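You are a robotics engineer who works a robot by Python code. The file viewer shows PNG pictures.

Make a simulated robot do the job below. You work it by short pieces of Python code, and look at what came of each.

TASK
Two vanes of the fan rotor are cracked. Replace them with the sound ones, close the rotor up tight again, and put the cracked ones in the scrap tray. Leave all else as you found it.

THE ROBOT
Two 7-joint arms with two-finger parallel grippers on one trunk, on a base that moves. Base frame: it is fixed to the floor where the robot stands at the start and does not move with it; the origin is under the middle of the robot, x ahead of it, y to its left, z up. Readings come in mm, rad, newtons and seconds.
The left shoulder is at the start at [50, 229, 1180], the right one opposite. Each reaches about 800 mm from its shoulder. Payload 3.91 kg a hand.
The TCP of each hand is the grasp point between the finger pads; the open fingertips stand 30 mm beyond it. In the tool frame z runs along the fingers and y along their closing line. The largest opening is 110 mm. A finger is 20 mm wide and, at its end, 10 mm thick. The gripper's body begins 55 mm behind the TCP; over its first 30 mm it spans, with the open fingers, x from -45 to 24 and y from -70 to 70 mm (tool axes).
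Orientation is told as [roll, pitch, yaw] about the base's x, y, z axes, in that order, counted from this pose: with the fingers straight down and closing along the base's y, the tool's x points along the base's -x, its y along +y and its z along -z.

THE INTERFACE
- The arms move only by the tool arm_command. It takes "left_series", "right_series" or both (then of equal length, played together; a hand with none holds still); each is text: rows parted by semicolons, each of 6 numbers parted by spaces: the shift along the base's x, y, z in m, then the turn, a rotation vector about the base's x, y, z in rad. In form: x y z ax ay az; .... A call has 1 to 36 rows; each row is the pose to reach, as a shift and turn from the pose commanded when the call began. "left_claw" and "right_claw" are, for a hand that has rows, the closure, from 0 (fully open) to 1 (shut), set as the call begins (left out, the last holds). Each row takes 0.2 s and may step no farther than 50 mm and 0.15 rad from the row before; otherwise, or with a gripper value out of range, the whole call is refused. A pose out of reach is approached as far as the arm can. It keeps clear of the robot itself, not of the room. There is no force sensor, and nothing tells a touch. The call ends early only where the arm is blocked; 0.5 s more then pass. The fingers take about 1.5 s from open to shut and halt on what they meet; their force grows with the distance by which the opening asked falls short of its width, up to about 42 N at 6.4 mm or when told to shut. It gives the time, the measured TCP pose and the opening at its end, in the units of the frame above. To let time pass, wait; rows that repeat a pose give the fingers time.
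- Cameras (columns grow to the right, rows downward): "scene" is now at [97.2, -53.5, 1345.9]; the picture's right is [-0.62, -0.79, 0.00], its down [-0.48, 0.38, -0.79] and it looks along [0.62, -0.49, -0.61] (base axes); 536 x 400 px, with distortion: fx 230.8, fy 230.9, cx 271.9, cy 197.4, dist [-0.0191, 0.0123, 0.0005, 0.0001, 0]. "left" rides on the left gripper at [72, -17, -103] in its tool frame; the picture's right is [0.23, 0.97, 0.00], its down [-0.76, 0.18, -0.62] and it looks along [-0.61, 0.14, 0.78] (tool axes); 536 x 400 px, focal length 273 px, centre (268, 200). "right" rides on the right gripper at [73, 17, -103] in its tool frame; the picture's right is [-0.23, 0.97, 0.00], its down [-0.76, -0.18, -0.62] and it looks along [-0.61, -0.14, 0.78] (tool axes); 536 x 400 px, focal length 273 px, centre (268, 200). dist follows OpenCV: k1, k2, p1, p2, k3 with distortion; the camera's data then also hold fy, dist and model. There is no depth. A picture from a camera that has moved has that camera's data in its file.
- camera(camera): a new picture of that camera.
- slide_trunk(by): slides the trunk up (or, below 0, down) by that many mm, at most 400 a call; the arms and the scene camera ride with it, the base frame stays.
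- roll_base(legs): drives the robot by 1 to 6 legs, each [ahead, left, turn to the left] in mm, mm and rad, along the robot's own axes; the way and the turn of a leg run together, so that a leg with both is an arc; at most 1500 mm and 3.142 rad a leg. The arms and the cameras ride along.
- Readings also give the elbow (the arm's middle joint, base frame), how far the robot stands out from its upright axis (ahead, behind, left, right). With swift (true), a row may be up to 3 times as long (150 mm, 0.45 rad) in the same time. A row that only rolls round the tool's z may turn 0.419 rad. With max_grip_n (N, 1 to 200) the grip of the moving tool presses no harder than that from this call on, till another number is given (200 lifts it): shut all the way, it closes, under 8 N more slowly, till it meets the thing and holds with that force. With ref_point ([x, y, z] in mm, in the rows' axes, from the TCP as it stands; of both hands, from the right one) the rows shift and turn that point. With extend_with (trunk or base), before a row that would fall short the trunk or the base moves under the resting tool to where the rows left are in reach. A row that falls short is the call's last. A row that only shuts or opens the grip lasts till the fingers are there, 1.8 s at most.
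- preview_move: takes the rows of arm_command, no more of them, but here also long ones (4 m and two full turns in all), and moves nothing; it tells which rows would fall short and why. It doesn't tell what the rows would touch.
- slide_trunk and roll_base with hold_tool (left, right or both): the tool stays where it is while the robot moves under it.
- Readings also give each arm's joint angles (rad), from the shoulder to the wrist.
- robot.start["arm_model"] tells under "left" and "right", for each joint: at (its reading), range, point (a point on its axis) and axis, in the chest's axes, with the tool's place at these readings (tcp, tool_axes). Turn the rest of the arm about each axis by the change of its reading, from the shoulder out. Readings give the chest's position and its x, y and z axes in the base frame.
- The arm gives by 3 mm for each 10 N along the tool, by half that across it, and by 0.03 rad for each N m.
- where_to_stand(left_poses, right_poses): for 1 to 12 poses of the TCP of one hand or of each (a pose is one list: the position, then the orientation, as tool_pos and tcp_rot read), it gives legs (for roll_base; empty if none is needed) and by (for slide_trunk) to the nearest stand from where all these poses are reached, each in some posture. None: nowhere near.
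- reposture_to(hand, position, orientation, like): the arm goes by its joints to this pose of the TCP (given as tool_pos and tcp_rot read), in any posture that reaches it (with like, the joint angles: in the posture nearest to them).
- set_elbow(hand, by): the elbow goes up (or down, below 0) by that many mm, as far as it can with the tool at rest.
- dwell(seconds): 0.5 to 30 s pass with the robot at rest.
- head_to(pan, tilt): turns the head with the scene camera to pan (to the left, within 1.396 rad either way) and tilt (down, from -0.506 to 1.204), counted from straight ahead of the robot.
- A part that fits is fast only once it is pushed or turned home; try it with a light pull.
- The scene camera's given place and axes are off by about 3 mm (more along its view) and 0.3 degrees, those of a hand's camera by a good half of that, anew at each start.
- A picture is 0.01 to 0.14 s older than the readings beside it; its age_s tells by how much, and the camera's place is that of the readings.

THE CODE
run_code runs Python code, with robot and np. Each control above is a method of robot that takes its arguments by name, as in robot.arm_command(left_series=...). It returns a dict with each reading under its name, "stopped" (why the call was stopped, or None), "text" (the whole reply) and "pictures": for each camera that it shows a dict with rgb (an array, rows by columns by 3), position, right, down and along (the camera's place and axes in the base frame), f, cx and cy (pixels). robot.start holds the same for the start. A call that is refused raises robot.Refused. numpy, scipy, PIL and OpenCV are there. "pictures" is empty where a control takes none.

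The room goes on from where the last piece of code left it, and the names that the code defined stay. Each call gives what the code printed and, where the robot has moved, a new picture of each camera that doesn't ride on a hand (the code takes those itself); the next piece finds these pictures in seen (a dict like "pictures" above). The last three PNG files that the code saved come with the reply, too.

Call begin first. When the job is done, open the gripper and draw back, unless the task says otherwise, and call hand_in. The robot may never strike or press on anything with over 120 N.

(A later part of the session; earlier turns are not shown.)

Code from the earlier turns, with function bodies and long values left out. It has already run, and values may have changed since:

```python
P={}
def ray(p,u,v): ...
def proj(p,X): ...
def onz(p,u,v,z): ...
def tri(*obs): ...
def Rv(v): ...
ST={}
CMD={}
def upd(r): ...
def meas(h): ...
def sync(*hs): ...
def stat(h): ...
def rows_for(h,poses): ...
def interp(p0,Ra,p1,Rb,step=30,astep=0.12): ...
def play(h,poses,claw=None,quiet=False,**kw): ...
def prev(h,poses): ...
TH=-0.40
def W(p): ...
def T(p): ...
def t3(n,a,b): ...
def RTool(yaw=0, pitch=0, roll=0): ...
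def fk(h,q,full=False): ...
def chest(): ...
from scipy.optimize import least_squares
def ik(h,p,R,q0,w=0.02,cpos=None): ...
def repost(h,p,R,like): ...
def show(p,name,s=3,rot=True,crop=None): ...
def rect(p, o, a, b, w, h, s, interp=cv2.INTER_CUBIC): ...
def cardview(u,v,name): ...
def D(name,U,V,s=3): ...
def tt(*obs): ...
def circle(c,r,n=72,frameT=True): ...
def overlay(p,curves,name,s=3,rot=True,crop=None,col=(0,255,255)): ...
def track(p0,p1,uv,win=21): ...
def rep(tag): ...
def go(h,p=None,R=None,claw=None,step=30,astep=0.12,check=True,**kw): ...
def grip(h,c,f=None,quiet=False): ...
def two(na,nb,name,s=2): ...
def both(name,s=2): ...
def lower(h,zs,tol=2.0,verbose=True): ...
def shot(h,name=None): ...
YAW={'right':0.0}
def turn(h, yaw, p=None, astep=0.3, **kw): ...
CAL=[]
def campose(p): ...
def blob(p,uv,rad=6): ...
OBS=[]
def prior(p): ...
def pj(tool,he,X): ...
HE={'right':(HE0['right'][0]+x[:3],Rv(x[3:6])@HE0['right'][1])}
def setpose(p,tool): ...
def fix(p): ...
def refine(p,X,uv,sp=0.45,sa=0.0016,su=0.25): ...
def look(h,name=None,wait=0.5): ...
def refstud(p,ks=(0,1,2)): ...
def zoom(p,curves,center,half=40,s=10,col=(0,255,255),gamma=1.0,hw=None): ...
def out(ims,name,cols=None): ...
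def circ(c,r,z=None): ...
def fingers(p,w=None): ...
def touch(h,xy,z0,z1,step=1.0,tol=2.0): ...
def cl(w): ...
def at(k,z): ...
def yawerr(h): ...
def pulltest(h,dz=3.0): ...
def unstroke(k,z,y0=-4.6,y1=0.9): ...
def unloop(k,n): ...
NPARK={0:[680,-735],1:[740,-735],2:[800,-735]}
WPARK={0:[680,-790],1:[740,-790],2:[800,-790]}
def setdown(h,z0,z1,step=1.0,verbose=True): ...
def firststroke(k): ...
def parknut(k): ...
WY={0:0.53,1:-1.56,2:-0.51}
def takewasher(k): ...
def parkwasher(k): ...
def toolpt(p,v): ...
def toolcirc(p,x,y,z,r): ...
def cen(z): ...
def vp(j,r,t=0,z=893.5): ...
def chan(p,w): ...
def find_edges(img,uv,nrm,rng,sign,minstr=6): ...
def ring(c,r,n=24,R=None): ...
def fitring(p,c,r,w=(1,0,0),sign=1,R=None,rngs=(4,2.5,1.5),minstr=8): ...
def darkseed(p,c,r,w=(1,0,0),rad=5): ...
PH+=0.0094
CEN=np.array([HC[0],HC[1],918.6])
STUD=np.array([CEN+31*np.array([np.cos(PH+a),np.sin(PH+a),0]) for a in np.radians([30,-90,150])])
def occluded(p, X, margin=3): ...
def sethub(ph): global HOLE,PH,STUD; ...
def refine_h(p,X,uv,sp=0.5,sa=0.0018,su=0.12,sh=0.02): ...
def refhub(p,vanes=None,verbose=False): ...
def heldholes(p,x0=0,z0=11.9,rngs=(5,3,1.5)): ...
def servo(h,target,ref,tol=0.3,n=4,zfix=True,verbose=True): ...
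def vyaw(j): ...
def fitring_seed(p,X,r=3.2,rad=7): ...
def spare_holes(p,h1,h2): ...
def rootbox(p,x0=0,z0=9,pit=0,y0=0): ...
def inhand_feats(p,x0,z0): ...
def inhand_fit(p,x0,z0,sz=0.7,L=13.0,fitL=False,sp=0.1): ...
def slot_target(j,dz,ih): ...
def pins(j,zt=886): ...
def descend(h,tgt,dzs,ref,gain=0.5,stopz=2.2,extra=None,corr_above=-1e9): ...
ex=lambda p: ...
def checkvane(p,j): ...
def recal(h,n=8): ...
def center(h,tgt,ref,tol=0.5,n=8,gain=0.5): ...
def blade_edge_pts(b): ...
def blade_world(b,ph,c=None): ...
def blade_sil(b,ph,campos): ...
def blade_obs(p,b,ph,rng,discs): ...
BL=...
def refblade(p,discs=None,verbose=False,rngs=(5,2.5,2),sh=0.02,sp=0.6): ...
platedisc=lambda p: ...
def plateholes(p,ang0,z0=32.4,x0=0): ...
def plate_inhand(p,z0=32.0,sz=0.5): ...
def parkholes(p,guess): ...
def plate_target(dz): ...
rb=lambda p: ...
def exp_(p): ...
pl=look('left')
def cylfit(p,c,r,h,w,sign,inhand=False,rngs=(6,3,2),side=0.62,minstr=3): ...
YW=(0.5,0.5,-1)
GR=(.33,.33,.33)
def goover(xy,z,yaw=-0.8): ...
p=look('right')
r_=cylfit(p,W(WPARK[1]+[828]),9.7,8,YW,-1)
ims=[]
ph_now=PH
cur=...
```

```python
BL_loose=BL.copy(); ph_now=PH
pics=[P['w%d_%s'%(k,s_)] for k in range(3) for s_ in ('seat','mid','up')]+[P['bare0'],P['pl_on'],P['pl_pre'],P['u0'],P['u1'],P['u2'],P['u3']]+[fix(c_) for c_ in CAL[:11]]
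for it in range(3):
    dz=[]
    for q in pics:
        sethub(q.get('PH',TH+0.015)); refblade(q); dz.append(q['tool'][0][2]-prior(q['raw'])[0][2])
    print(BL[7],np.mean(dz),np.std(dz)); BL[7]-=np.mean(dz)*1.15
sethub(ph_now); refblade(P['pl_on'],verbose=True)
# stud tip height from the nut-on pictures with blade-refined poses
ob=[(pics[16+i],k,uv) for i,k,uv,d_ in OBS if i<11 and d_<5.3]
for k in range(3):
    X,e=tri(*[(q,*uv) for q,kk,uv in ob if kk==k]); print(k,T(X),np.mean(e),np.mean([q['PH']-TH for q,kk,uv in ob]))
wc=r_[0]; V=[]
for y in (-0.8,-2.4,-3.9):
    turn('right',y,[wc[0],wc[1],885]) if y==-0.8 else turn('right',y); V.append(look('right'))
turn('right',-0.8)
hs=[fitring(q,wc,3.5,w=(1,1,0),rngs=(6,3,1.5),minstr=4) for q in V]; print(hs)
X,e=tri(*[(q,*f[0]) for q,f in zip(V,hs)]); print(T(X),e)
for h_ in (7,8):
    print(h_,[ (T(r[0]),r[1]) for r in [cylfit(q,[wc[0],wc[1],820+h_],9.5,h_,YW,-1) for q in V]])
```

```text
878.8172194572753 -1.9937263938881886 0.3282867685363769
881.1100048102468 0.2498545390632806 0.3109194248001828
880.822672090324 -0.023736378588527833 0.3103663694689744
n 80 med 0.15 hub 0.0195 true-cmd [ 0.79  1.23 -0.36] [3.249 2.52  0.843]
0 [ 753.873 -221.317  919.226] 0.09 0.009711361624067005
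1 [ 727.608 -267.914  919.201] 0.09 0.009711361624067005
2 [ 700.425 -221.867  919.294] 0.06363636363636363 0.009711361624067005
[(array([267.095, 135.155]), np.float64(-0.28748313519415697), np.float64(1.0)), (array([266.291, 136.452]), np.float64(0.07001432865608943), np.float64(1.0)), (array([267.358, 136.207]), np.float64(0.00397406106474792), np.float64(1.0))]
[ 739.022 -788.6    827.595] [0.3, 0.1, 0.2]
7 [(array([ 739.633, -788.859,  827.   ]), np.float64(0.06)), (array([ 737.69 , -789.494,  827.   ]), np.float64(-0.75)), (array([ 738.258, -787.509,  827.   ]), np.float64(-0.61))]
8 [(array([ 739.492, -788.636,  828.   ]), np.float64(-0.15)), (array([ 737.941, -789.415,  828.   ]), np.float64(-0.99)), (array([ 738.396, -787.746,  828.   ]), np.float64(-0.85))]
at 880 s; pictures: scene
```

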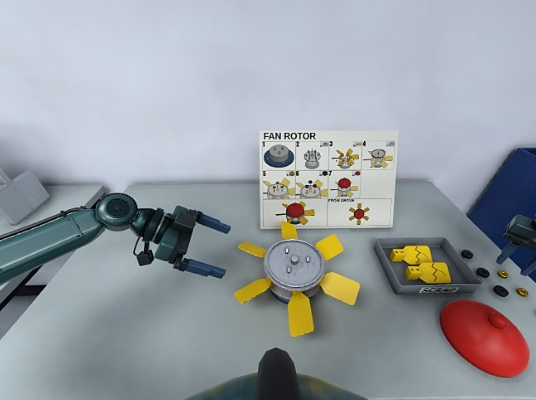

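```python
def hole_inhand(p,z0,r=3.6,w=(1,1,0),x0=0.5,minstr=4):
    f=fitring(p,toolpt(p,[x0,0,z0]),r,w=w,rngs=(6,3,1.5),minstr=minstr)
    if f is None: return None
    o,d=ray(p,*f[0]); pt,Rt=p['tool']; o=Rt.T@(o-pt); d=Rt.T@d
    return o+d*(z0-o[2])/d[2],round(f[1],2),round(f[2],2)
CEN[2]=919.2; sethub(PH); ph_now=PH
for k in range(3):
    z0=P['w%d_seat'%k]['tool'][0][2]-907.6
    for s_ in ('mid','up'):
        q=P['w%d_%s'%(k,s_)]; sethub(q['PH']); st=q['tool'][1].T@(STUD[k]-q['tool'][0])
        print(k,s_,'stud',st,'hole',hole_inhand(q,z0))
sethub(ph_now)
def pickring(guess,ztop,zgrip,r,w,opening,minstr=4):
    grip('right',cl(opening),quiet=True)
    go('right',[guess[0],guess[1],zgrip+30],quiet=True,step=12); p=look('right')
    f=fitring(p,np.array([guess[0],guess[1],ztop]),r,w=w,rngs=(6,3,1.5),minstr=minstr); X=onz(p,*f[0],ztop); print('found',T(X),f[1:],T(p['tool'][0]-p['cmd'][0]))
    X=X-0.7*(p['tool'][0]-p['cmd'][0])
    go('right',[X[0],X[1],zgrip],quiet=True,step=6); grip('right',1.0); p=look('right',wait=0.8); zt=p['tool'][0][2]-ztop
    for dz in (3,8,16): go('right',[X[0],X[1],zgrip+dz],quiet=True,step=4)
    q=look('right'); print('z0',zt,hole_inhand(p,zt,r,w,minstr=minstr),hole_inhand(q,zt,r,w,minstr=minstr),ST['right_grip_width'])
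    return zt,q
z0,q=pickring(X,827.6,851.8,3.6,(1,1,0),34)
hh=hole_inhand(q,z0)[0]
out([zoom(q,[toolcirc(q,hh[0],hh[1],z0,3.6),toolcirc(q,hh[0],hh[1],z0+.5,9.7),toolcirc(q,hh[0],hh[1],z0+7.3,9.7)],toolpt(q,[2,0,26]),30,8)],'z1')
```

```text
0 mid stud [-0.219  0.687 27.397] hole (array([ 0.113,  0.295, 24.446]), np.float64(-0.32), np.float64(0.91))
0 up stud [-0.026  0.644 36.851] hole (array([ 0.717,  0.313, 24.446]), np.float64(0.25), np.float64(0.69))
1 mid stud [ 1.053 -0.485 26.445] hole (array([ 1.466, -0.004, 24.999]), np.float64(-0.37), np.float64(0.81))
1 up stud [-0.133 -0.129 36.281] hole (array([ 1.933,  0.235, 24.999]), np.float64(0.36), np.float64(0.62))
2 mid stud [ 1.13  -0.148 27.161] hole (array([-0.022,  0.15 , 24.286]), np.float64(-0.1), np.float64(0.78))
2 up stud [ 0.88  -0.134 36.997] hole (array([-0.008,  0.13 , 24.286]), np.float64(-0.02), np.float64(0.78))
found [ 739.271 -788.495  827.6  ] (np.float64(-0.4730063778309961), np.float64(1.0)) [0.725 0.131 0.342]
right width 18.9 err [ 0.329 -0.92  -0.5  ] None
z0 23.965545596117522 (array([ 0.247, -0.   , 23.966]), np.float64(-0.21), np.float64(0.91)) (array([ 0.592, -0.363, 23.966]), np.float64(-0.03), np.float64(0.56)) 18.9
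at 887 s; pictures: scene, z1.png
```

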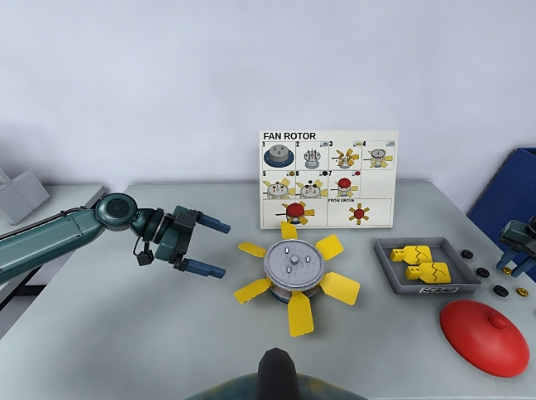

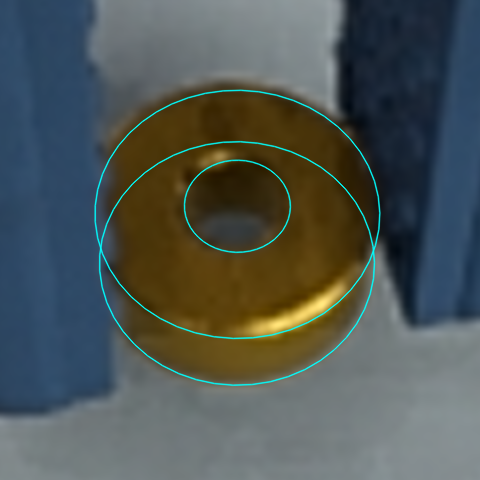

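```python
def overstud(k,ih,ztop_seat,yaw,dz0):
    p0=CMD['right'][0]
    go('right',[p0[0],p0[1],900],quiet=True,step=8); go('right',[p0[0],p0[1],995],quiet=True,step=15)
    go('right',at(k,995),quiet=True,step=20); turn('right',yaw,astep=0.2)
    tgt=lambda dz:(at(k,ztop_seat+dz)-RTool(yaw)@ih,RTool(yaw))
    go('right',tgt(dz0+14)[0],quiet=True,step=10); p=refblade(look('right'),verbose=True); a=p; print('width',ST['right_grip_width'])
    go('right',tgt(dz0)[0]-(p['tool'][0]-p['cmd'][0]),quiet=True,step=5)
    p,ok=center('right',lambda:tgt(dz0),refblade,tol=0.45)
    return tgt,a,p
def studview(p,k,ih,r=9.7,h=7.6,s=6):
    return zoom(p,[circ(STUD[k],2.2),circ(STUD[k],3.6,900),toolcirc(p,ih[0],ih[1],ih[2],3.6)],toolpt(p,[3,0,28]),35,s,gamma=0.75)
ih=np.array([0.3,0,24.0]); k=1
tgt,a,p=overstud(k,ih,907.6,WY[k],23)
p2,ok=descend('right',tgt,[23,21.5,20,18.5,17,15.5,14],refblade,gain=0.4,stopz=1.8)
pl=look('left')
out([studview(q,k,ih) for q in (a,p,p2)]+[zoom(pl,[],at(k,915),35,6)],'z1')
```

```text
n 88 med 0.1 hub 0.0199 true-cmd [1.115 0.417 0.939] [ 4.109 -2.172  2.385]
width 17.8
  center 88 [ 0.641 -0.747  0.179]
  center 88 [0.592 0.392 0.261]
  center 88 [-0.438  0.323  0.297]
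  center 87 [-0.448 -0.79   0.354]
  center 88 [-0.441  0.328  0.41 ]
  center 88 [0.556 0.323 0.525]
  center 88 [-0.488  0.346  0.588]
  center 88 [-0.439  0.323  0.598]
23 n 88 err [0.601 0.321 0.655] hub 0.0194 meas-cmd z 0.7 
21.5 n 88 err [ 0.576 -0.2    0.797] hub 0.021 meas-cmd z -1.9 
20 n 88 err [-0.152  0.002  0.859] hub 0.0211 meas-cmd z -0.2 
18.5 n 88 err [-0.275  0.078  0.979] hub 0.0204 meas-cmd z -0.1 
17 n 87 err [-0.183  0.055  0.594] hub 0.0205 meas-cmd z 0.0 
15.5 n 87 err [-0.265 -0.476  0.62 ] hub 0.0209 meas-cmd z 0.5 
14 n 84 err [-0.285 -0.434  0.27 ] hub 0.0204 meas-cmd z 0.4
at 914 s; pictures: scene, z1.png
```

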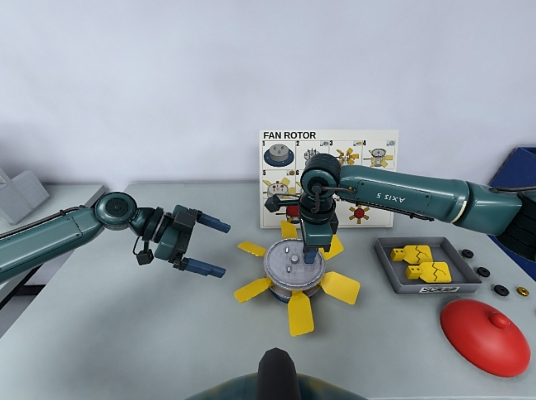

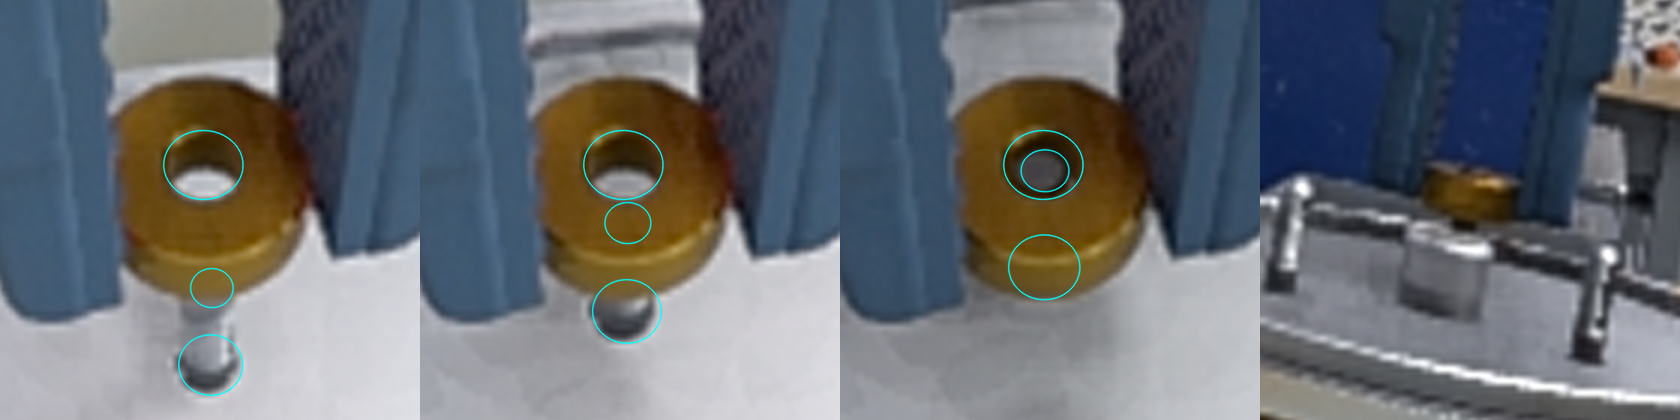

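```python
def finishwasher(k,tgt):
    p,ok=descend('right',tgt,[14,10,6,3,1,-0.5,-2],refblade,gain=0.2,stopz=2.2)
    go('right',CMD['right'][0]+[0,0,1.5],quiet=True); grip('right',cl(30))
    go('right',CMD['right'][0]+[0,0,45],quiet=True,step=8); p=refblade(look('right'))
    return zoom(p,[circ(STUD[k],9.7,907.3)],at(k,907),35,6)
im0=finishwasher(1,tgt)
def dowasher(k):
    goover(W(WPARK[k]+[0]),890)
    z0,q=pickring(W(WPARK[k]+[0]),827.6,851.8,3.6,(1,1,0),34)
    hh=hole_inhand(q,z0); return z0,q,hh
z0,q,hh=dowasher(0)
out([im0,zoom(q,[toolcirc(q,hh[0][0],hh[0][1],z0,3.6)],toolpt(q,[2,0,26]),35,6)],'z1')
```

```text
14 n 82 err [-0.288 -0.475  0.199] hub 0.0203 meas-cmd z 0.5 
10 n 75 err [-0.253 -0.603  0.88 ] hub 0.02 meas-cmd z -0.7 
6 n 71 err [ 0.126 -0.324  0.57 ] hub 0.0201 meas-cmd z -0.3 
3 n 71 err [ 0.03  -0.265 -2.377] hub 0.0204 meas-cmd z 2.6 
resists
right width 29.4 err [ 1.063  0.488 -0.161] None
found [ 689.741 -795.725  827.6  ] (np.float64(-0.4570445604477904), np.float64(1.0)) [ 0.259 -0.636  0.074]
right width 17.6 err [ 0.241  0.893 -1.3  ] None
z0 24.18912479913763 (array([-0.991,  0.135, 24.189]), np.float64(-0.11), np.float64(0.78)) (array([-0.79 , -0.027, 24.189]), np.float64(0.71), np.float64(0.53)) 17.6
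at 935 s; pictures: scene, z1.png
```

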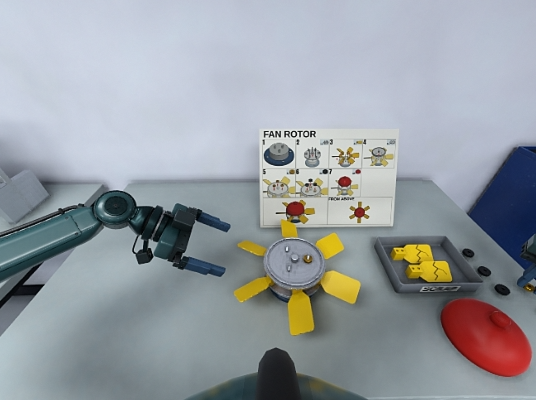

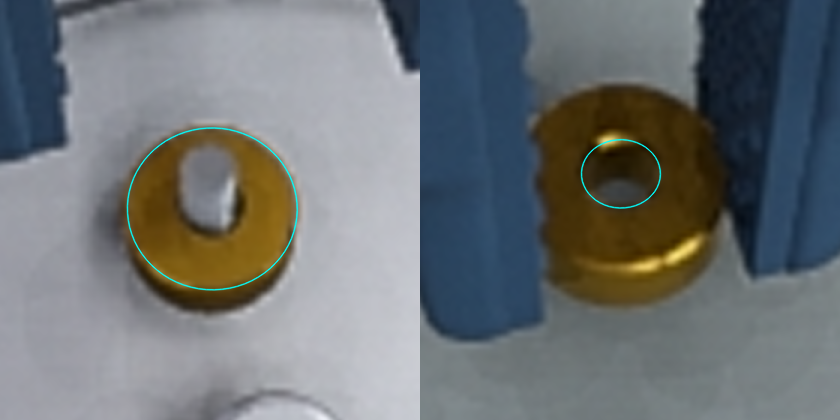

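```python
ih=np.array([-0.95,0.1,24.2]); k=0
def center(h,tgt,ref,tol=0.5,n=5,gain=0.5):
    for i in range(n):
        p=ref(look(h)); e=tgt()[0]-p['tool'][0]; print('  center',p.get('n'),T(e))
        if np.linalg.norm(e[:2])<max(tol,0.65): return p,True
        e[2]=0; go(h,CMD[h][0]+gain*e,quiet=True)
    return p,False
tgt,a,p=overstud(k,ih,907.6,WY[k],23)
p2,ok=descend('right',tgt,[23,21.5,20,18.5,17,15.5,14],refblade,gain=0.4,stopz=1.8)
pl=look('left'); ims=[studview(q,k,ih) for q in (a,p,p2)]+[zoom(pl,[],at(k,915),35,6)]
if ok:
    p3,ok=descend('right',tgt,[14,11,8,6,4,2,0.5,-1,-2.5],refblade,gain=0.2,stopz=2.2); pl=look('left')
    ims+=[studview(p3,k,ih),zoom(pl,[],at(k,915),35,6)]
out(ims,'z1',3)
```

```text
n 86 med 0.15 hub 0.0201 true-cmd [0.534 0.456 0.138] [1.008 4.223 1.05 ]
width 17.6
  center 89 [ 0.49   0.617 -0.131]
  center 88 [-0.507 -0.411 -0.11 ]
  center 87 [-0.486 -0.349 -0.083]
23 n 88 err [-0.496 -0.358 -0.074] hub 0.0205 meas-cmd z -0.4 
21.5 n 88 err [-0.512  0.118  0.039] hub 0.0201 meas-cmd z -0.1 
20 n 86 err [ 0.101 -0.132  0.085] hub 0.02 meas-cmd z -0.4 
18.5 n 86 err [ 0.063 -0.244  0.109] hub 0.0199 meas-cmd z -0.4 
17 n 86 err [ 0.105 -0.257 -0.288] hub 0.02 meas-cmd z -0.2 
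15.5 n 86 err [-0.124  0.355 -0.342] hub 0.0207 meas-cmd z -0.3 
14 n 84 err [-0.072 -0.026 -0.052] hub 0.0206 meas-cmd z 0.4 
14 n 85 err [-0.109 -0.002 -0.064] hub 0.0206 meas-cmd z 0.4 
11 n 75 err [ 0.012  0.047 -0.965] hub 0.0202 meas-cmd z 1.4 
8 n 72 err [ 0.002  0.465 -0.405] hub 0.0198 meas-cmd z 0.5 
6 n 72 err [ 0.111  0.3   -1.593] hub 0.0198 meas-cmd z 1.3 
4 n 69 err [ 0.127  0.243 -1.369] hub 0.0208 meas-cmd z 0.8 
2 n 68 err [ 0.222 -0.034 -0.499] hub 0.0222 meas-cmd z 0.5 
0.5 n 68 err [-0.026  0.294 -0.604] hub 0.0223 meas-cmd z -0.4 
-1 n 65 err [ 0.026  0.358 -1.452] hub 0.0196 meas-cmd z 1.5 
-2.5 n 65 err [-0.013  0.246 -2.888] hub 0.0197 meas-cmd z 2.9 
resists
at 967 s; pictures: scene, z1.png
```

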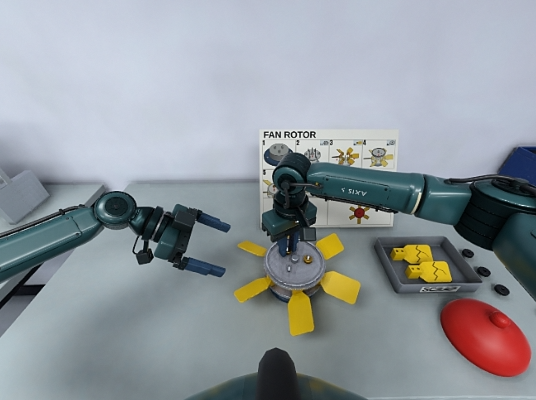

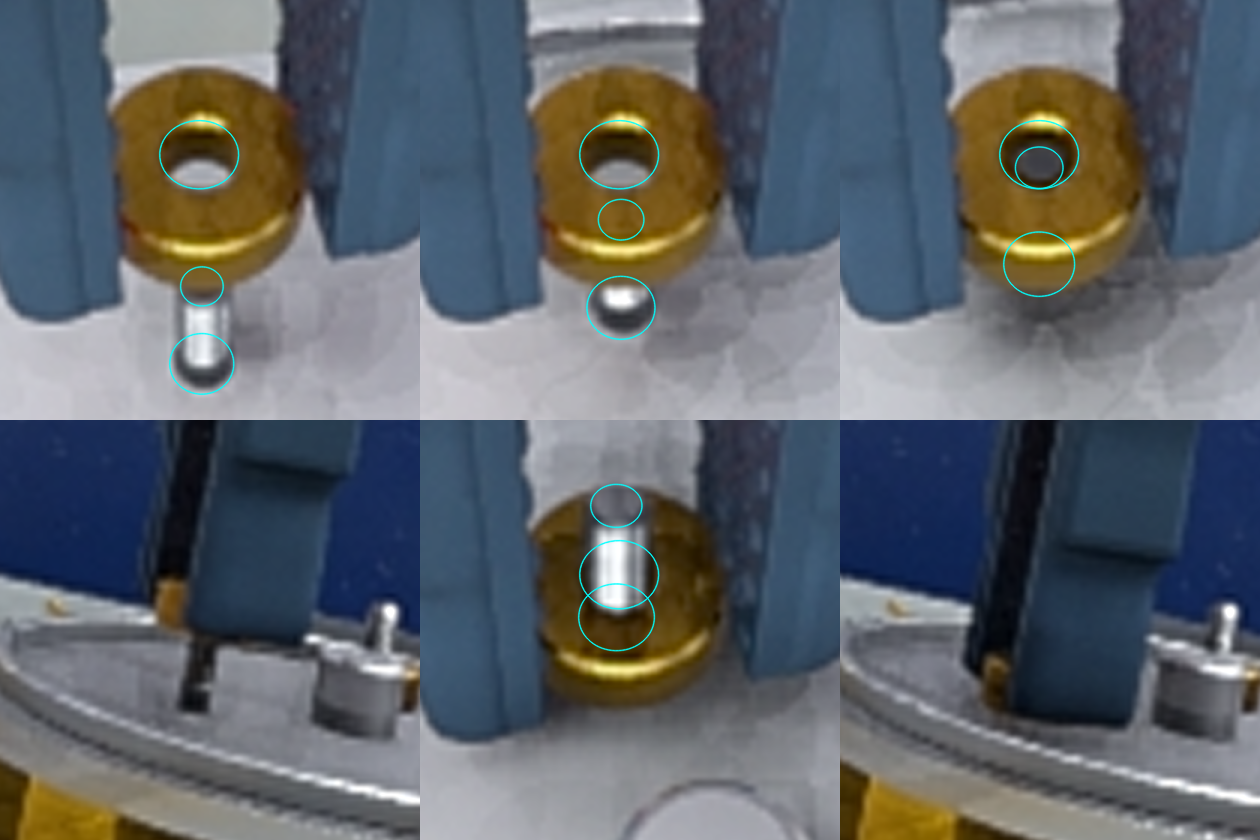

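```python
go('right',CMD['right'][0]+[0,0,2],quiet=True); grip('right',cl(30)); go('right',CMD['right'][0]+[0,0,45],quiet=True,step=8)
k=2
goover(W(WPARK[k]+[0]),890)
def pickring(guess,ztop,zgrip,r,w,opening,minstr=4):
    grip('right',cl(opening),quiet=True)
    go('right',[guess[0],guess[1],zgrip+30],quiet=True,step=12); p=look('right')
    f=fitring(p,np.array([guess[0],guess[1],ztop]),r,w=w,rngs=(6,3,1.5),minstr=minstr); X=onz(p,*f[0],ztop); print('found',T(X),f[1:],T(p['tool'][0]-p['cmd'][0]))
    assert f[2]>0.6
    X=X-0.7*(p['tool'][0]-p['cmd'][0])
    go('right',[X[0],X[1],zgrip],quiet=True,step=6); grip('right',1.0); p=look('right',wait=0.8); zt=p['tool'][0][2]-ztop
    for dz in (3,8,16): go('right',[X[0],X[1],zgrip+dz],quiet=True,step=4)
    q=look('right'); h0=hole_inhand(p,zt,r,w,minstr=minstr); h1=hole_inhand(q,zt,r,w,minstr=minstr); print('z0',zt,h0,h1,ST['right_grip_width'])
    return h0[0],p,q
ih,p_,q_=pickring(W(WPARK[k]+[0]),827.6,851.8,3.6,(1,1,0),34); ih[1]=0.05
assert ST['right_grip_width']>16
tgt,a,p=overstud(k,ih,907.6,WY[k],23)
out([studview(q,k,ih) for q in (p_,a,p)],'z1')
```

```text
right width 30.6 err [-0.269 -1.353 -0.262] None
found [ 636.305 -794.398  827.6  ] (np.float64(-0.474797449898557), np.float64(1.0)) [ 1.203 -0.06  -0.569]
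right width 18.1 err [ 0.95   0.413 -1.1  ] None
z0 23.371542121235166 (array([-0.692,  0.092, 23.372]), np.float64(-0.09), np.float64(0.81)) (array([-1.473, -0.576, 23.372]), np.float64(-2.28), np.float64(0.53)) 18.1
n 99 med 0.18 hub 0.0214 true-cmd [ 0.891  0.722 -0.055] [3.524 3.593 0.173]
width 18.1
  center 95 [0.609 0.229 0.202]
  center 95 [0.536 0.25  0.135]
at 999 s; pictures: scene, z1.png
```

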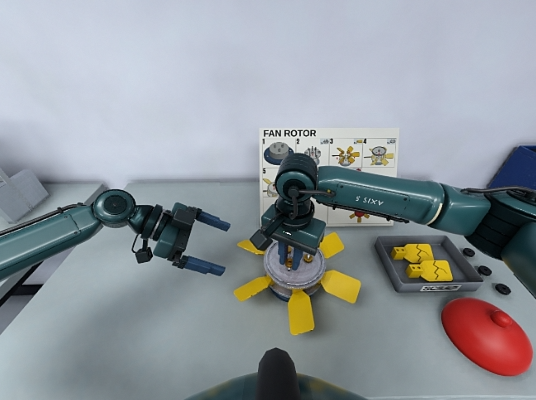

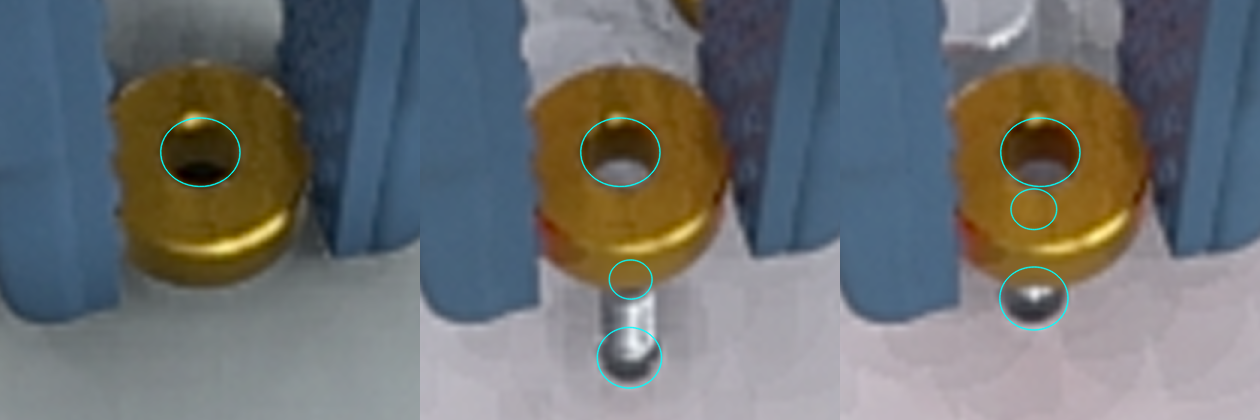

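```python
p2,ok=descend('right',tgt,[23,21.5,20,18.5,17,15.5,14],refblade,gain=0.4,stopz=1.8)
assert ok
p3,ok=descend('right',tgt,[14,11,8,6,4,2,0.5,-1,-2.5],refblade,gain=0.2,stopz=2.4)
go('right',CMD['right'][0]+[0,0,2],quiet=True); grip('right',cl(30)); go('right',CMD['right'][0]+[0,0,45],quiet=True,step=8)
turn('right',0.0,cen(975),claw=0.0); go('right',cen(965),quiet=True)
p=refblade(look('right','bare1'),verbose=True); q0=P['bare0']
go('right',W([690,-238,950]),RTool(0,0.85),quiet=True); pf=look('right','wfront')
go('right',cen(985),RTool(0),quiet=True)
out([zoom(q,[],CEN-[0,0,10],58,5,hw=70) for q in (q0,p)],'z1')
out([zoom(pf,[circ(STUD[k],9.7,907.3) for k in range(3)],cen(905),40,8,hw=85)],'z2')
```

```text
23 n 95 err [0.52  0.231 0.117] hub 0.0207 meas-cmd z 0.1 
21.5 n 95 err [-0.428  0.225 -0.26 ] hub 0.0206 meas-cmd z -0.2 
20 n 95 err [-0.404  0.158 -0.154] hub 0.0212 meas-cmd z 0.1 
18.5 n 95 err [-0.385  0.172 -0.559] hub 0.0208 meas-cmd z 0.3 
17 n 94 err [-0.412  0.113 -0.504] hub 0.0207 meas-cmd z 1.1 
15.5 n 94 err [-0.446  0.061 -0.459] hub 0.0212 meas-cmd z 0.3 
14 n 94 err [ 0.197 -0.072 -1.022] hub 0.0207 meas-cmd z 0.8 
14 n 94 err [ 0.183 -0.036 -0.968] hub 0.0208 meas-cmd z 0.8 
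11 n 94 err [ 0.084  0.114 -0.119] hub 0.0208 meas-cmd z 0.6 
8 n 93 err [0.042 0.215 0.051] hub 0.0211 meas-cmd z -1.2 
6 n 93 err [ 0.008  0.216 -0.436] hub 0.0207 meas-cmd z 0.2 
4 n 92 err [ 0.057  0.116 -1.281] hub 0.0208 meas-cmd z 1.5 
2 n 92 err [ 0.028 -0.023  0.097] hub 0.021 meas-cmd z -0.5 
0.5 n 90 err [-0.039  0.059 -0.346] hub 0.0207 meas-cmd z -0.2 
-1 n 91 err [ 0.02  -0.051 -1.404] hub 0.0206 meas-cmd z 1.7 
-2.5 n 91 err [ 0.034 -0.047 -2.897] hub 0.0207 meas-cmd z 3.2 
resists
right width 29.6 err [ 0.512 -0.438  1.174] None
n 83 med 0.14 hub 0.0178 true-cmd [ 1.476 -0.332  0.602] [3.342 6.439 2.922]
at 1023 s; pictures: scene, z1.png, z2.png
```

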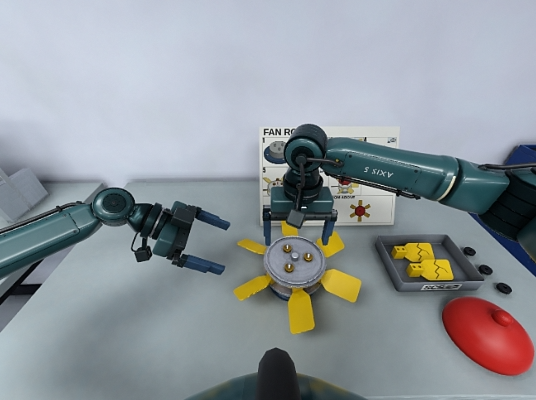

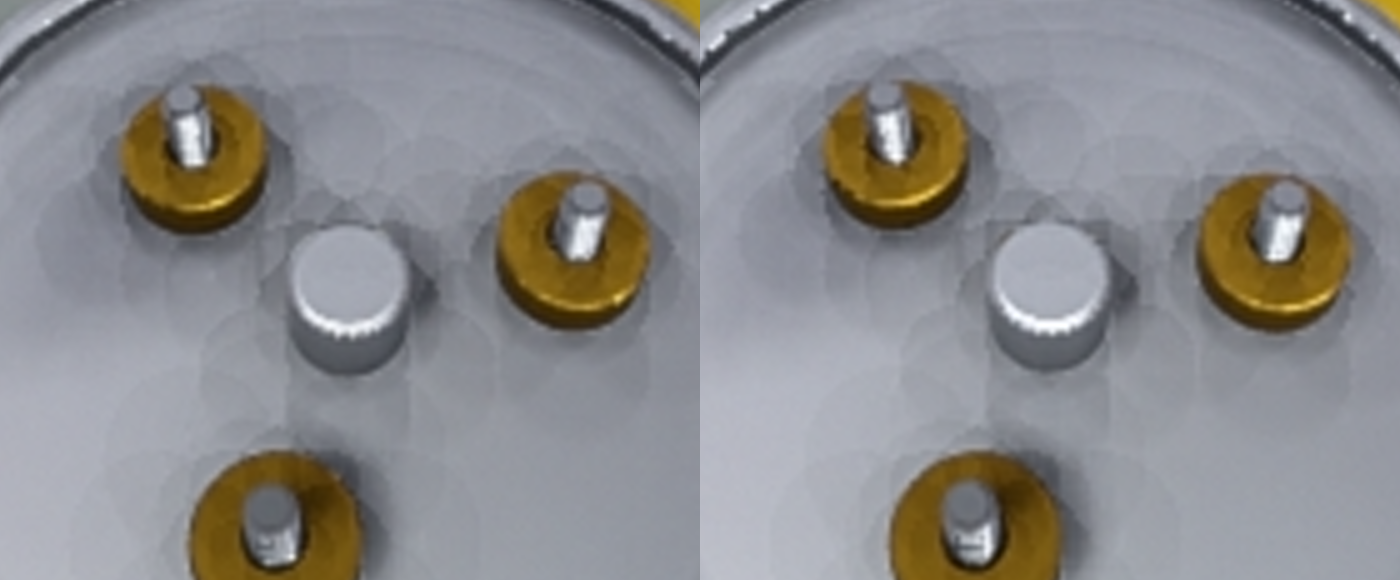

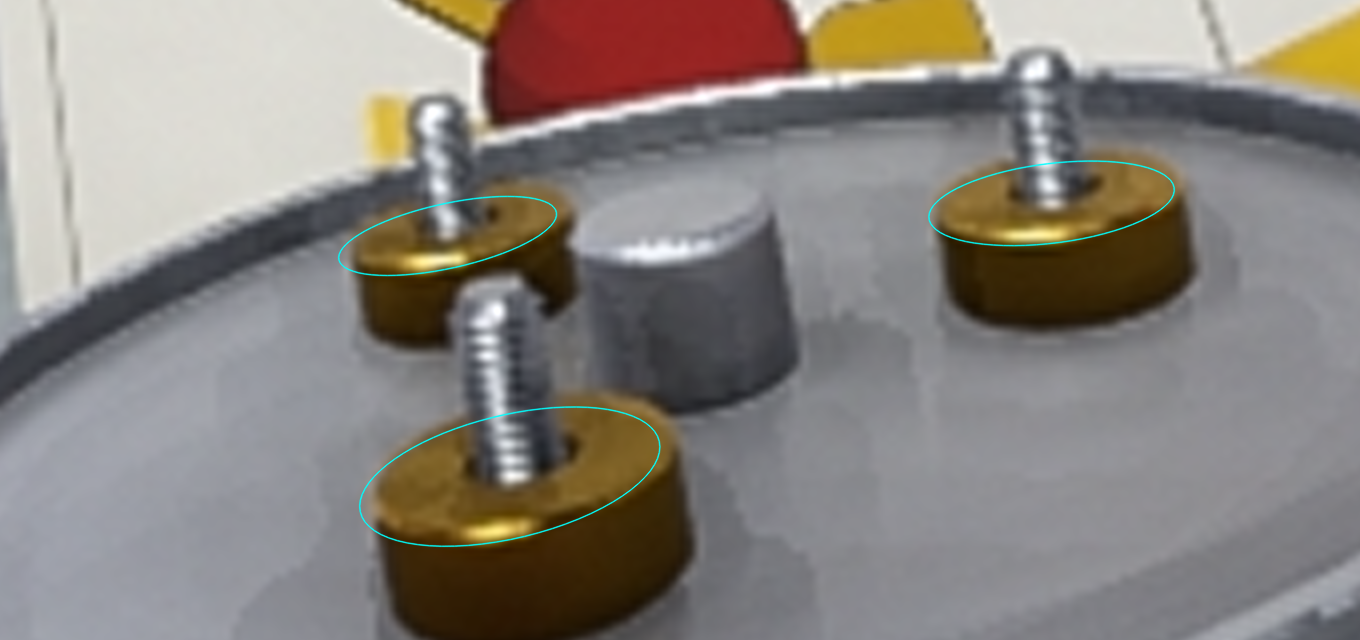

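```python
CMD['right']=(CMD['right'][0]+W([0.8,0.3,0.2]),Rv([0.003,0.003,0.0015])@CMD['right'][1])
go('right',cen(990),RTool(0),quiet=True)
def picknut(k):
    grip('right',cl(40),quiet=True)
    g=W(NPARK[k]+[834]); goover(g,890); p=look('right')
    r_=cylfit(p,g,12.7,8,GR,1); f=fitring(p,r_[0],3.5,w=GR,rngs=(3,2,1.5),minstr=1); X=onz(p,*f[0],834)
    print('found',T(r_[0]),r_[1:],T(X),f[1:],T(p['tool'][0]-p['cmd'][0])); assert r_[2]>0.7
    X=r_[0]-0.7*(p['tool'][0]-p['cmd'][0])
    go('right',[X[0],X[1],857.5],quiet=True,step=6); grip('right',1.0); p=look('right',wait=0.8); zt=p['tool'][0][2]-834
    for dz in (3,8,16): go('right',[X[0],X[1],857.5+dz],quiet=True,step=4)
    q=look('right')
    for x in (p,q): print(cylfit(x,[0,0,zt],12.7,8,GR,1,True),hole_inhand(x,zt,3.5,GR,minstr=1),x['w'])
    ih=cylfit(q,[0,0,zt],12.7,8,GR,1,True)[0]
    return ih,p,q
def nutview(p,k,ih,s=6):
    return zoom(p,[circ(STUD[k],2.2),circ(STUD[k],9.7,907.4),toolcirc(p,ih[0],ih[1],ih[2],3.5),toolcirc(p,ih[0],ih[1],ih[2],12.7)],toolpt(p,[3,0,30]),40,s,gamma=0.65)
k=1; ih,p_,q_=picknut(k)
ph_now=PH; q=refblade(P['u3']); z_=q['tool'][0][2]-922.2; print('ref',q['tool'][1].T@(at(1,922.2)-q['tool'][0]),cylfit(q,[0,0,z_],12.7,8,GR,1,True),hole_inhand(q,z_,3.5,GR,minstr=1))
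q=refblade(P['u1']); z_=q['tool'][0][2]-921.4; print('ref',q['tool'][1].T@(at(1,921.4)-q['tool'][0]),cylfit(q,[0,0,z_],12.7,8,GR,1,True),hole_inhand(q,z_,3.5,GR,minstr=1)); sethub(ph_now)
out([nutview(x,k,ih) for x in (p_,q_)],'z1')
```

```text
found [ 740.957 -734.29   834.   ] (np.float64(-0.14), 1.0) [ 740.467 -734.747  834.   ] (np.float64(-0.2276428532663467), np.float64(0.875)) [-0.298 -0.014 -0.95 ]
right width 23.7 err [ 0.299  0.279 -0.2  ] None
(array([-0.355, -0.066, 23.48 ]), np.float64(-0.08), 1.0) (array([-0.304, -0.671, 23.48 ]), np.float64(-0.14), np.float64(0.72)) 23.7
(array([-0.348, -0.058, 23.48 ]), np.float64(-0.1), 1.0) (array([-0.395,  0.371, 23.48 ]), np.float64(-0.56), np.float64(0.72)) 23.7
ref [ 0.403  0.039 24.285] (array([ 0.13 , -0.314, 24.285]), np.float64(-0.13), 1.0) (array([ 0.176,  0.228, 24.285]), np.float64(-0.15), np.float64(0.75))
ref [ 0.394  0.249 24.354] (array([ 1.837, -0.279, 24.353]), np.float64(1.39), 0.8) (array([ 0.089, -0.06 , 24.353]), np.float64(0.48), np.float64(0.81))
at 1038 s; pictures: scene, z1.png
```

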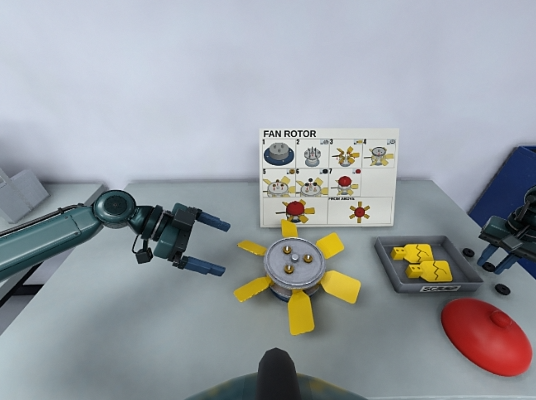

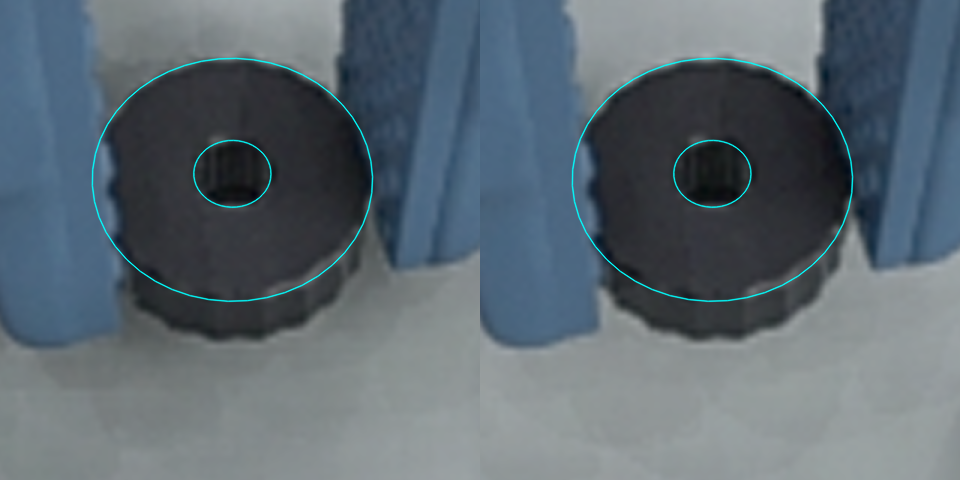

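```python
tgt,a,p=overstud(k,ih,921.4,0.9,15.5)
p2,ok=descend('right',tgt,[15.5,14,12.5,11,9.5,8,6.5,5,3.5,2],refblade,gain=0.4,stopz=2.2)
pl=look('left')
out([nutview(q,k,ih,5) for q in (a,p,p2)]+[zoom(pl,[],at(k,915),40,5)],'z1')
print(cylfit(p2,[0,0,ih[2]],12.7,8,GR,1,True),p2['tool'][0][2]-ih[2]-921.4)
```

```text
n 87 med 0.14 hub 0.0187 true-cmd [ 0.285  0.168 -0.487] [-0.883 -0.539  1.652]
width 23.7
  center 86 [ 0.481 -0.166  0.31 ]
15.5 n 87 err [ 0.44  -0.184  0.172] hub 0.0194 meas-cmd z -0.9 
14 n 86 err [ 0.473 -0.156 -0.235] hub 0.019 meas-cmd z -0.3 
12.5 n 86 err [ 0.471 -0.149 -0.605] hub 0.0187 meas-cmd z 0.1 
11 n 82 err [ 0.347  0.922 -0.071] hub 0.0189 meas-cmd z -1.1 
9.5 n 83 err [-0.606 -0.12  -0.535] hub 0.0194 meas-cmd z 0.1 
8 n 82 err [-0.584  0.466 -1.185] hub 0.0187 meas-cmd z 1.2 
6.5 n 83 err [ 0.249  0.357 -0.672] hub 0.0189 meas-cmd z -0.1 
5 n 82 err [ 0.184  0.381 -0.97 ] hub 0.0189 meas-cmd z -0.5 
3.5 n 86 err [ 0.097 -0.599 -1.481] hub 0.019 meas-cmd z 1.1 
2 n 83 err [-0.333 -0.106 -2.029] hub 0.0155 meas-cmd z 2.2 
(array([-0.103,  0.229, 23.48 ]), np.float64(0.12), 0.95) 4.029372217040645
at 1061 s; pictures: scene, z1.png
```

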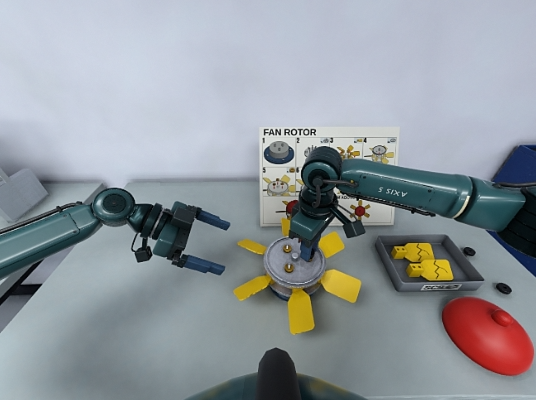

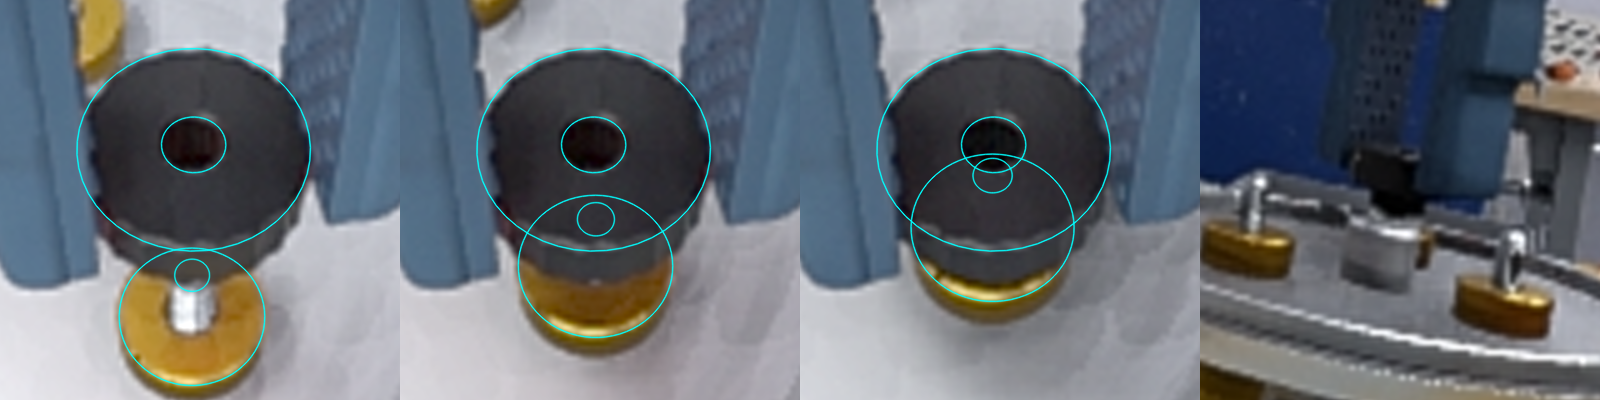

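```python
def nutdz(p,k):
    return p['tool'][0][2]
def instroke(k,z,regrip=True,y0=0.9,y1=-4.6):
    if regrip:
        grip('right',cl(35),quiet=True); turn('right',y0,astep=0.4)
        go('right',at(k,z),quiet=True); grip('right',1.0,quiet=True)
        go('right',at(k,z-0.9),quiet=True)
    z0=meas('right')[0][2]; log=[]
    for y in np.linspace(y0,y1,6)[1:]:
        turn('right',y,astep=0.3); log.append(round(float(yawerr('right')[2]),3))
        if log[-1]>0.02: break
    return round(float(meas('right')[0][2]-z0),1),log,ST['right_grip_width']
go('right',np.r_[at(k,0)[:2],CMD['right'][0][2]],quiet=True)
print(instroke(k,None,False))
pc=CMD['right'][0].copy(); z0=meas('right')[0][2]; go('right',np.r_[pc[:2],z0+3],quiet=True); print('pull',meas('right')[0][2]-z0); go('right',np.r_[pc[:2],z0],quiet=True)
p=refblade(look('right'),verbose=True); print('dz',p['tool'][0][2]-ih[2]-921.4)
ims=[nutview(p,k,ih,5)]
```

```text
(-3.0, [0.001, 0.002, 0.005, 0.002, 0.001], 23.4)
pull 0.0
n 88 med 0.19 hub 0.0096 true-cmd [0.123 0.073 1.327] [-3.834 -2.535  4.125]
dz 3.0470937017190636
at 1068 s; pictures: scene
```

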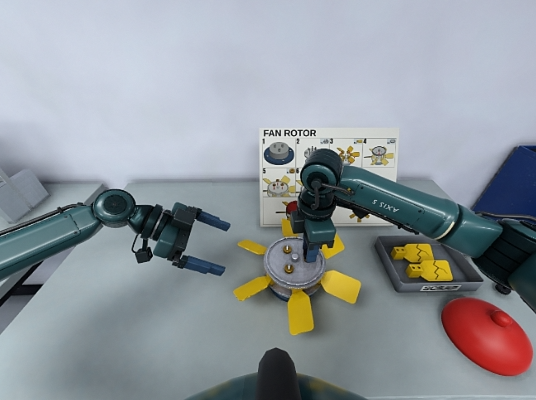

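```python
def knurl(p,z0,N=None):
    c=cylfit(p,[0,0,z0],12.7,8,GR,1,True,rngs=(4,2))[0]
    a=np.radians(np.r_[np.linspace(-42,42,57),np.linspace(138,222,57)]); u=np.stack([np.cos(a),np.sin(a),0*a],1)
    toW=lambda X:X@p['tool'][1].T+p['tool'][0]
    X=c+u*12.7+np.outer(u[:,0]>0,[0,0,8.]); uv=proj(p,toW(X)); d=proj(p,toW(X+u))-uv; sc=np.linalg.norm(d,axis=1); n=d/sc[:,None]
    e,ok,st=find_edges(chan(p,GR),uv,n,2,1,1); r=np.sum((e-uv)*n,1)/sc
    for s in (slice(0,57),slice(57,None)): r[s]-=np.polyval(np.polyfit(a[s],r[s],2),a[s])
    if N is None: return {n_:round(abs(np.mean(r*np.exp(1j*n_*a))),3) for n_ in (12,14,16,18,20,24)}
    z=np.mean(r*np.exp(1j*N*a)); return round(float(np.angle(z)/N),3),round(float(abs(z)),2)
print(knurl(q_,ih[2]),knurl(p,ih[2]))
for z in (948.0,947.1):
    print(instroke(k,z)); p=refblade(look('right'),verbose=True)
    print('nut top',p['tool'][0][2], hole_inhand(p,24,3.5,GR,minstr=1))
pl=look('left')
out([nutview(p,k,ih,5),zoom(pl,[],at(k,912),40,5)],'z1')
```

```text
{12: np.float64(0.003), 14: np.float64(0.017), 16: np.float64(0.009), 18: np.float64(0.049), 20: np.float64(0.076), 24: np.float64(0.003)} {12: np.float64(0.015), 14: np.float64(0.022), 16: np.float64(0.016), 18: np.float64(0.018), 20: np.float64(0.041), 24: np.float64(0.016)}
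(-2.2, [-0.004, -0.003, 0.001, 0.001, -0.0], 23.0)
n 88 med 0.16 hub 0.009 true-cmd [0.332 0.117 0.105] [ 1.385 -0.644  0.349]
nut top 947.2048529308539 (array([-0.625, -0.14 , 24.   ]), np.float64(0.33), np.float64(0.72))
(-1.7, [-0.0, 0.003, 0.001, -0.002, -0.006], 23.3)
n 88 med 0.17 hub 0.0055 true-cmd [ 0.318 -0.226  0.914] [-0.462 -2.848 -4.122]
nut top 947.1138583908848 (array([-0.473, -0.07 , 24.   ]), np.float64(0.38), np.float64(0.75))
at 1094 s; pictures: scene, z1.png
```

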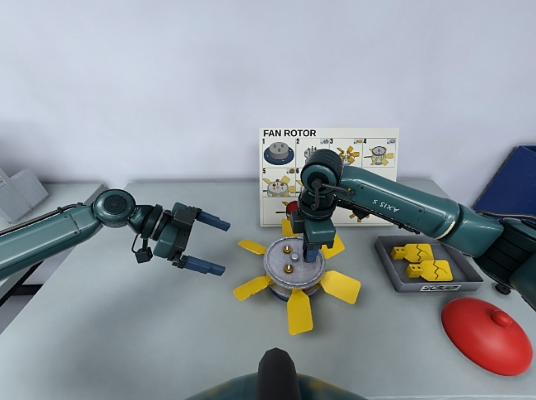

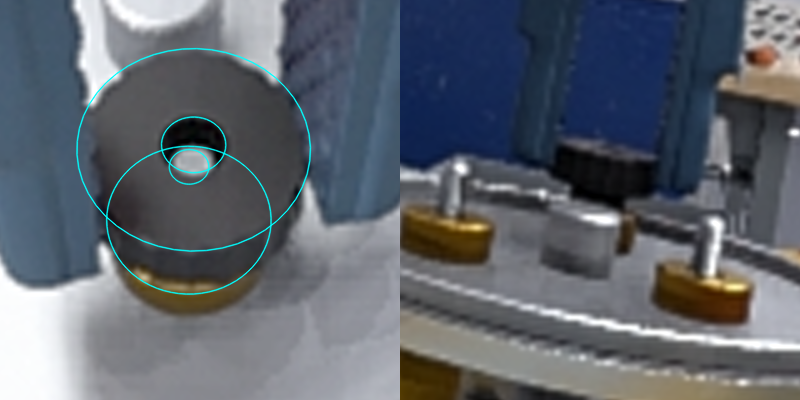

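```python
def finestroke(k,z,y0=0.9,y1=-4.6,step=0.25,regrip=True,stop=0.014,verbose=True):
    if regrip:
        grip('right',cl(35),quiet=True); turn('right',y0,astep=0.4)
        go('right',at(k,z),quiet=True); grip('right',1.0,quiet=True); go('right',at(k,z-0.7),quiet=True)
    y=YAW['right']; log=[]; hit=False
    while y-step>=y1-1e-6:
        y-=step; turn('right',y); e=float(yawerr('right')[2]); p=look('right',wait=0)
        log.append((round(y,2),round(e,3),knurl(p,24,20),ST['right_grip_width']))
        if e>stop: hit=True; break
    if verbose: print(log)
    return hit,p
hit,p=finestroke(k,946.2); print(hit); refblade(p,verbose=True)
out([zoom(p,[],toolpt(p,[3,0,30]),40,5,gamma=0.65),zoom(P['u1'],[],toolpt(P['u1'],[3,0,30]),40,5,gamma=0.65)],'z1')
```

```text
[(0.65, -0.001, (0.117, 0.07), 23.1), (0.4, -0.002, (0.115, 0.07), 23.1), (0.15, 0.005, (0.114, 0.05), 23.1), (-0.1, 0.005, (0.124, 0.05), 23.1), (-0.35, -0.0, (0.117, 0.06), 23.1), (-0.6, 0.005, (0.108, 0.06), 23.1), (-0.85, 0.004, (0.118, 0.08), 23.1), (-1.1, 0.002, (0.125, 0.06), 23.1), (-1.35, -0.002, (0.115, 0.05), 23.1), (-1.6, -0.001, (0.119, 0.05), 23.1), (-1.85, 0.006, (-0.134, 0.01), 23.1), (-2.1, 0.001, (0.082, 0.04), 23.1), (-2.35, 0.0, (-0.078, 0.01), 23.1), (-2.6, 0.004, (0.082, 0.06), 23.1), (-2.85, -0.0, (0.09, 0.07), 23.1), (-3.1, 0.004, (0.088, 0.06), 23.1), (-3.35, 0.002, (0.102, 0.08), 23.1), (-3.6, 0.006, (0.112, 0.06), 23.1), (-3.85, 0.001, (0.112, 0.11), 23.1), (-4.1, 0.002, (0.086, 0.09), 23.1), (-4.35, 0.001, (0.11, 0.06), 23.1), (-4.6, 0.002, (0.105, 0.07), 23.1)]
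False
n 88 med 0.18 hub -0.0017 true-cmd [ 0.241 -0.331  0.602] [-0.101 -3.62   0.811]
at 1111 s; pictures: scene, z1.png
```

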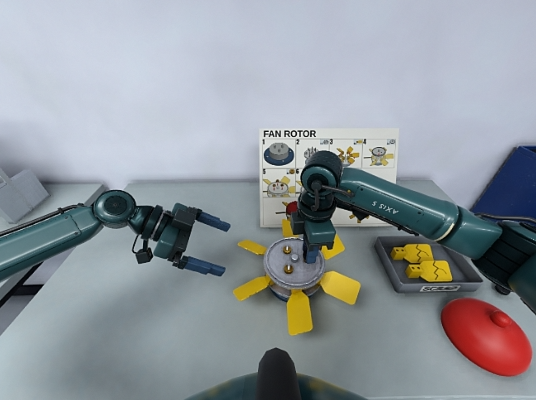

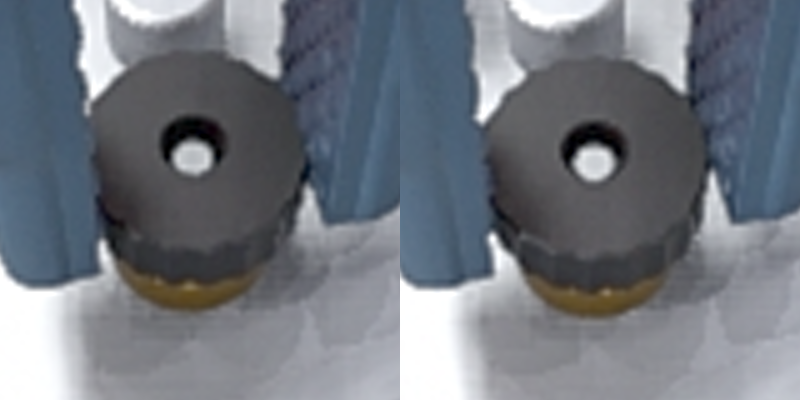

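```python
hit,p=finestroke(k,945.4,step=0.2); print(hit); refblade(p,verbose=True)
pl=look('left')
out([zoom(p,[],toolpt(p,[3,0,30]),40,5,gamma=0.65),zoom(pl,[],at(k,912),40,5)],'z1')
```

```text
[(0.7, 0.004, (-0.063, 0.11), 23.0), (0.5, 0.004, (-0.062, 0.1), 23.0), (0.3, 0.002, (-0.063, 0.1), 23.0), (0.1, 0.002, (-0.07, 0.08), 23.0), (-0.1, 0.001, (-0.067, 0.1), 23.0), (-0.3, 0.001, (-0.064, 0.11), 23.0), (-0.5, 0.001, (-0.072, 0.09), 23.0), (-0.7, -0.001, (-0.07, 0.09), 23.0), (-0.9, 0.003, (-0.075, 0.11), 23.0), (-1.1, 0.007, (-0.072, 0.12), 23.0), (-1.3, 0.007, (-0.078, 0.1), 23.0), (-1.5, 0.006, (-0.079, 0.08), 23.0), (-1.7, 0.008, (-0.064, 0.05), 23.0), (-1.9, 0.008, (-0.072, 0.05), 23.0), (-2.1, 0.008, (-0.07, 0.05), 23.0), (-2.3, 0.012, (-0.064, 0.06), 22.6), (-2.5, 0.01, (-0.048, 0.09), 22.6), (-2.7, 0.003, (-0.051, 0.08), 22.6), (-2.9, 0.005, (-0.075, 0.08), 22.6), (-3.1, 0.006, (-0.07, 0.09), 22.6), (-3.3, 0.009, (-0.058, 0.09), 22.6), (-3.5, 0.013, (-0.056, 0.09), 22.6), (-3.7, 0.011, (-0.053, 0.07), 22.6), (-3.9, 0.012, (-0.059, 0.06), 22.6), (-4.1, 0.012, (-0.075, 0.08), 22.6), (-4.3, 0.014, (-0.059, 0.07), 22.6), (-4.5, 0.014, (-0.076, 0.09), 22.6)]
False
n 88 med 0.18 hub -0.0199 true-cmd [-0.354  0.146  0.531] [-0.313 -2.038  9.43 ]
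at 1132 s; pictures: scene, z1.png
```

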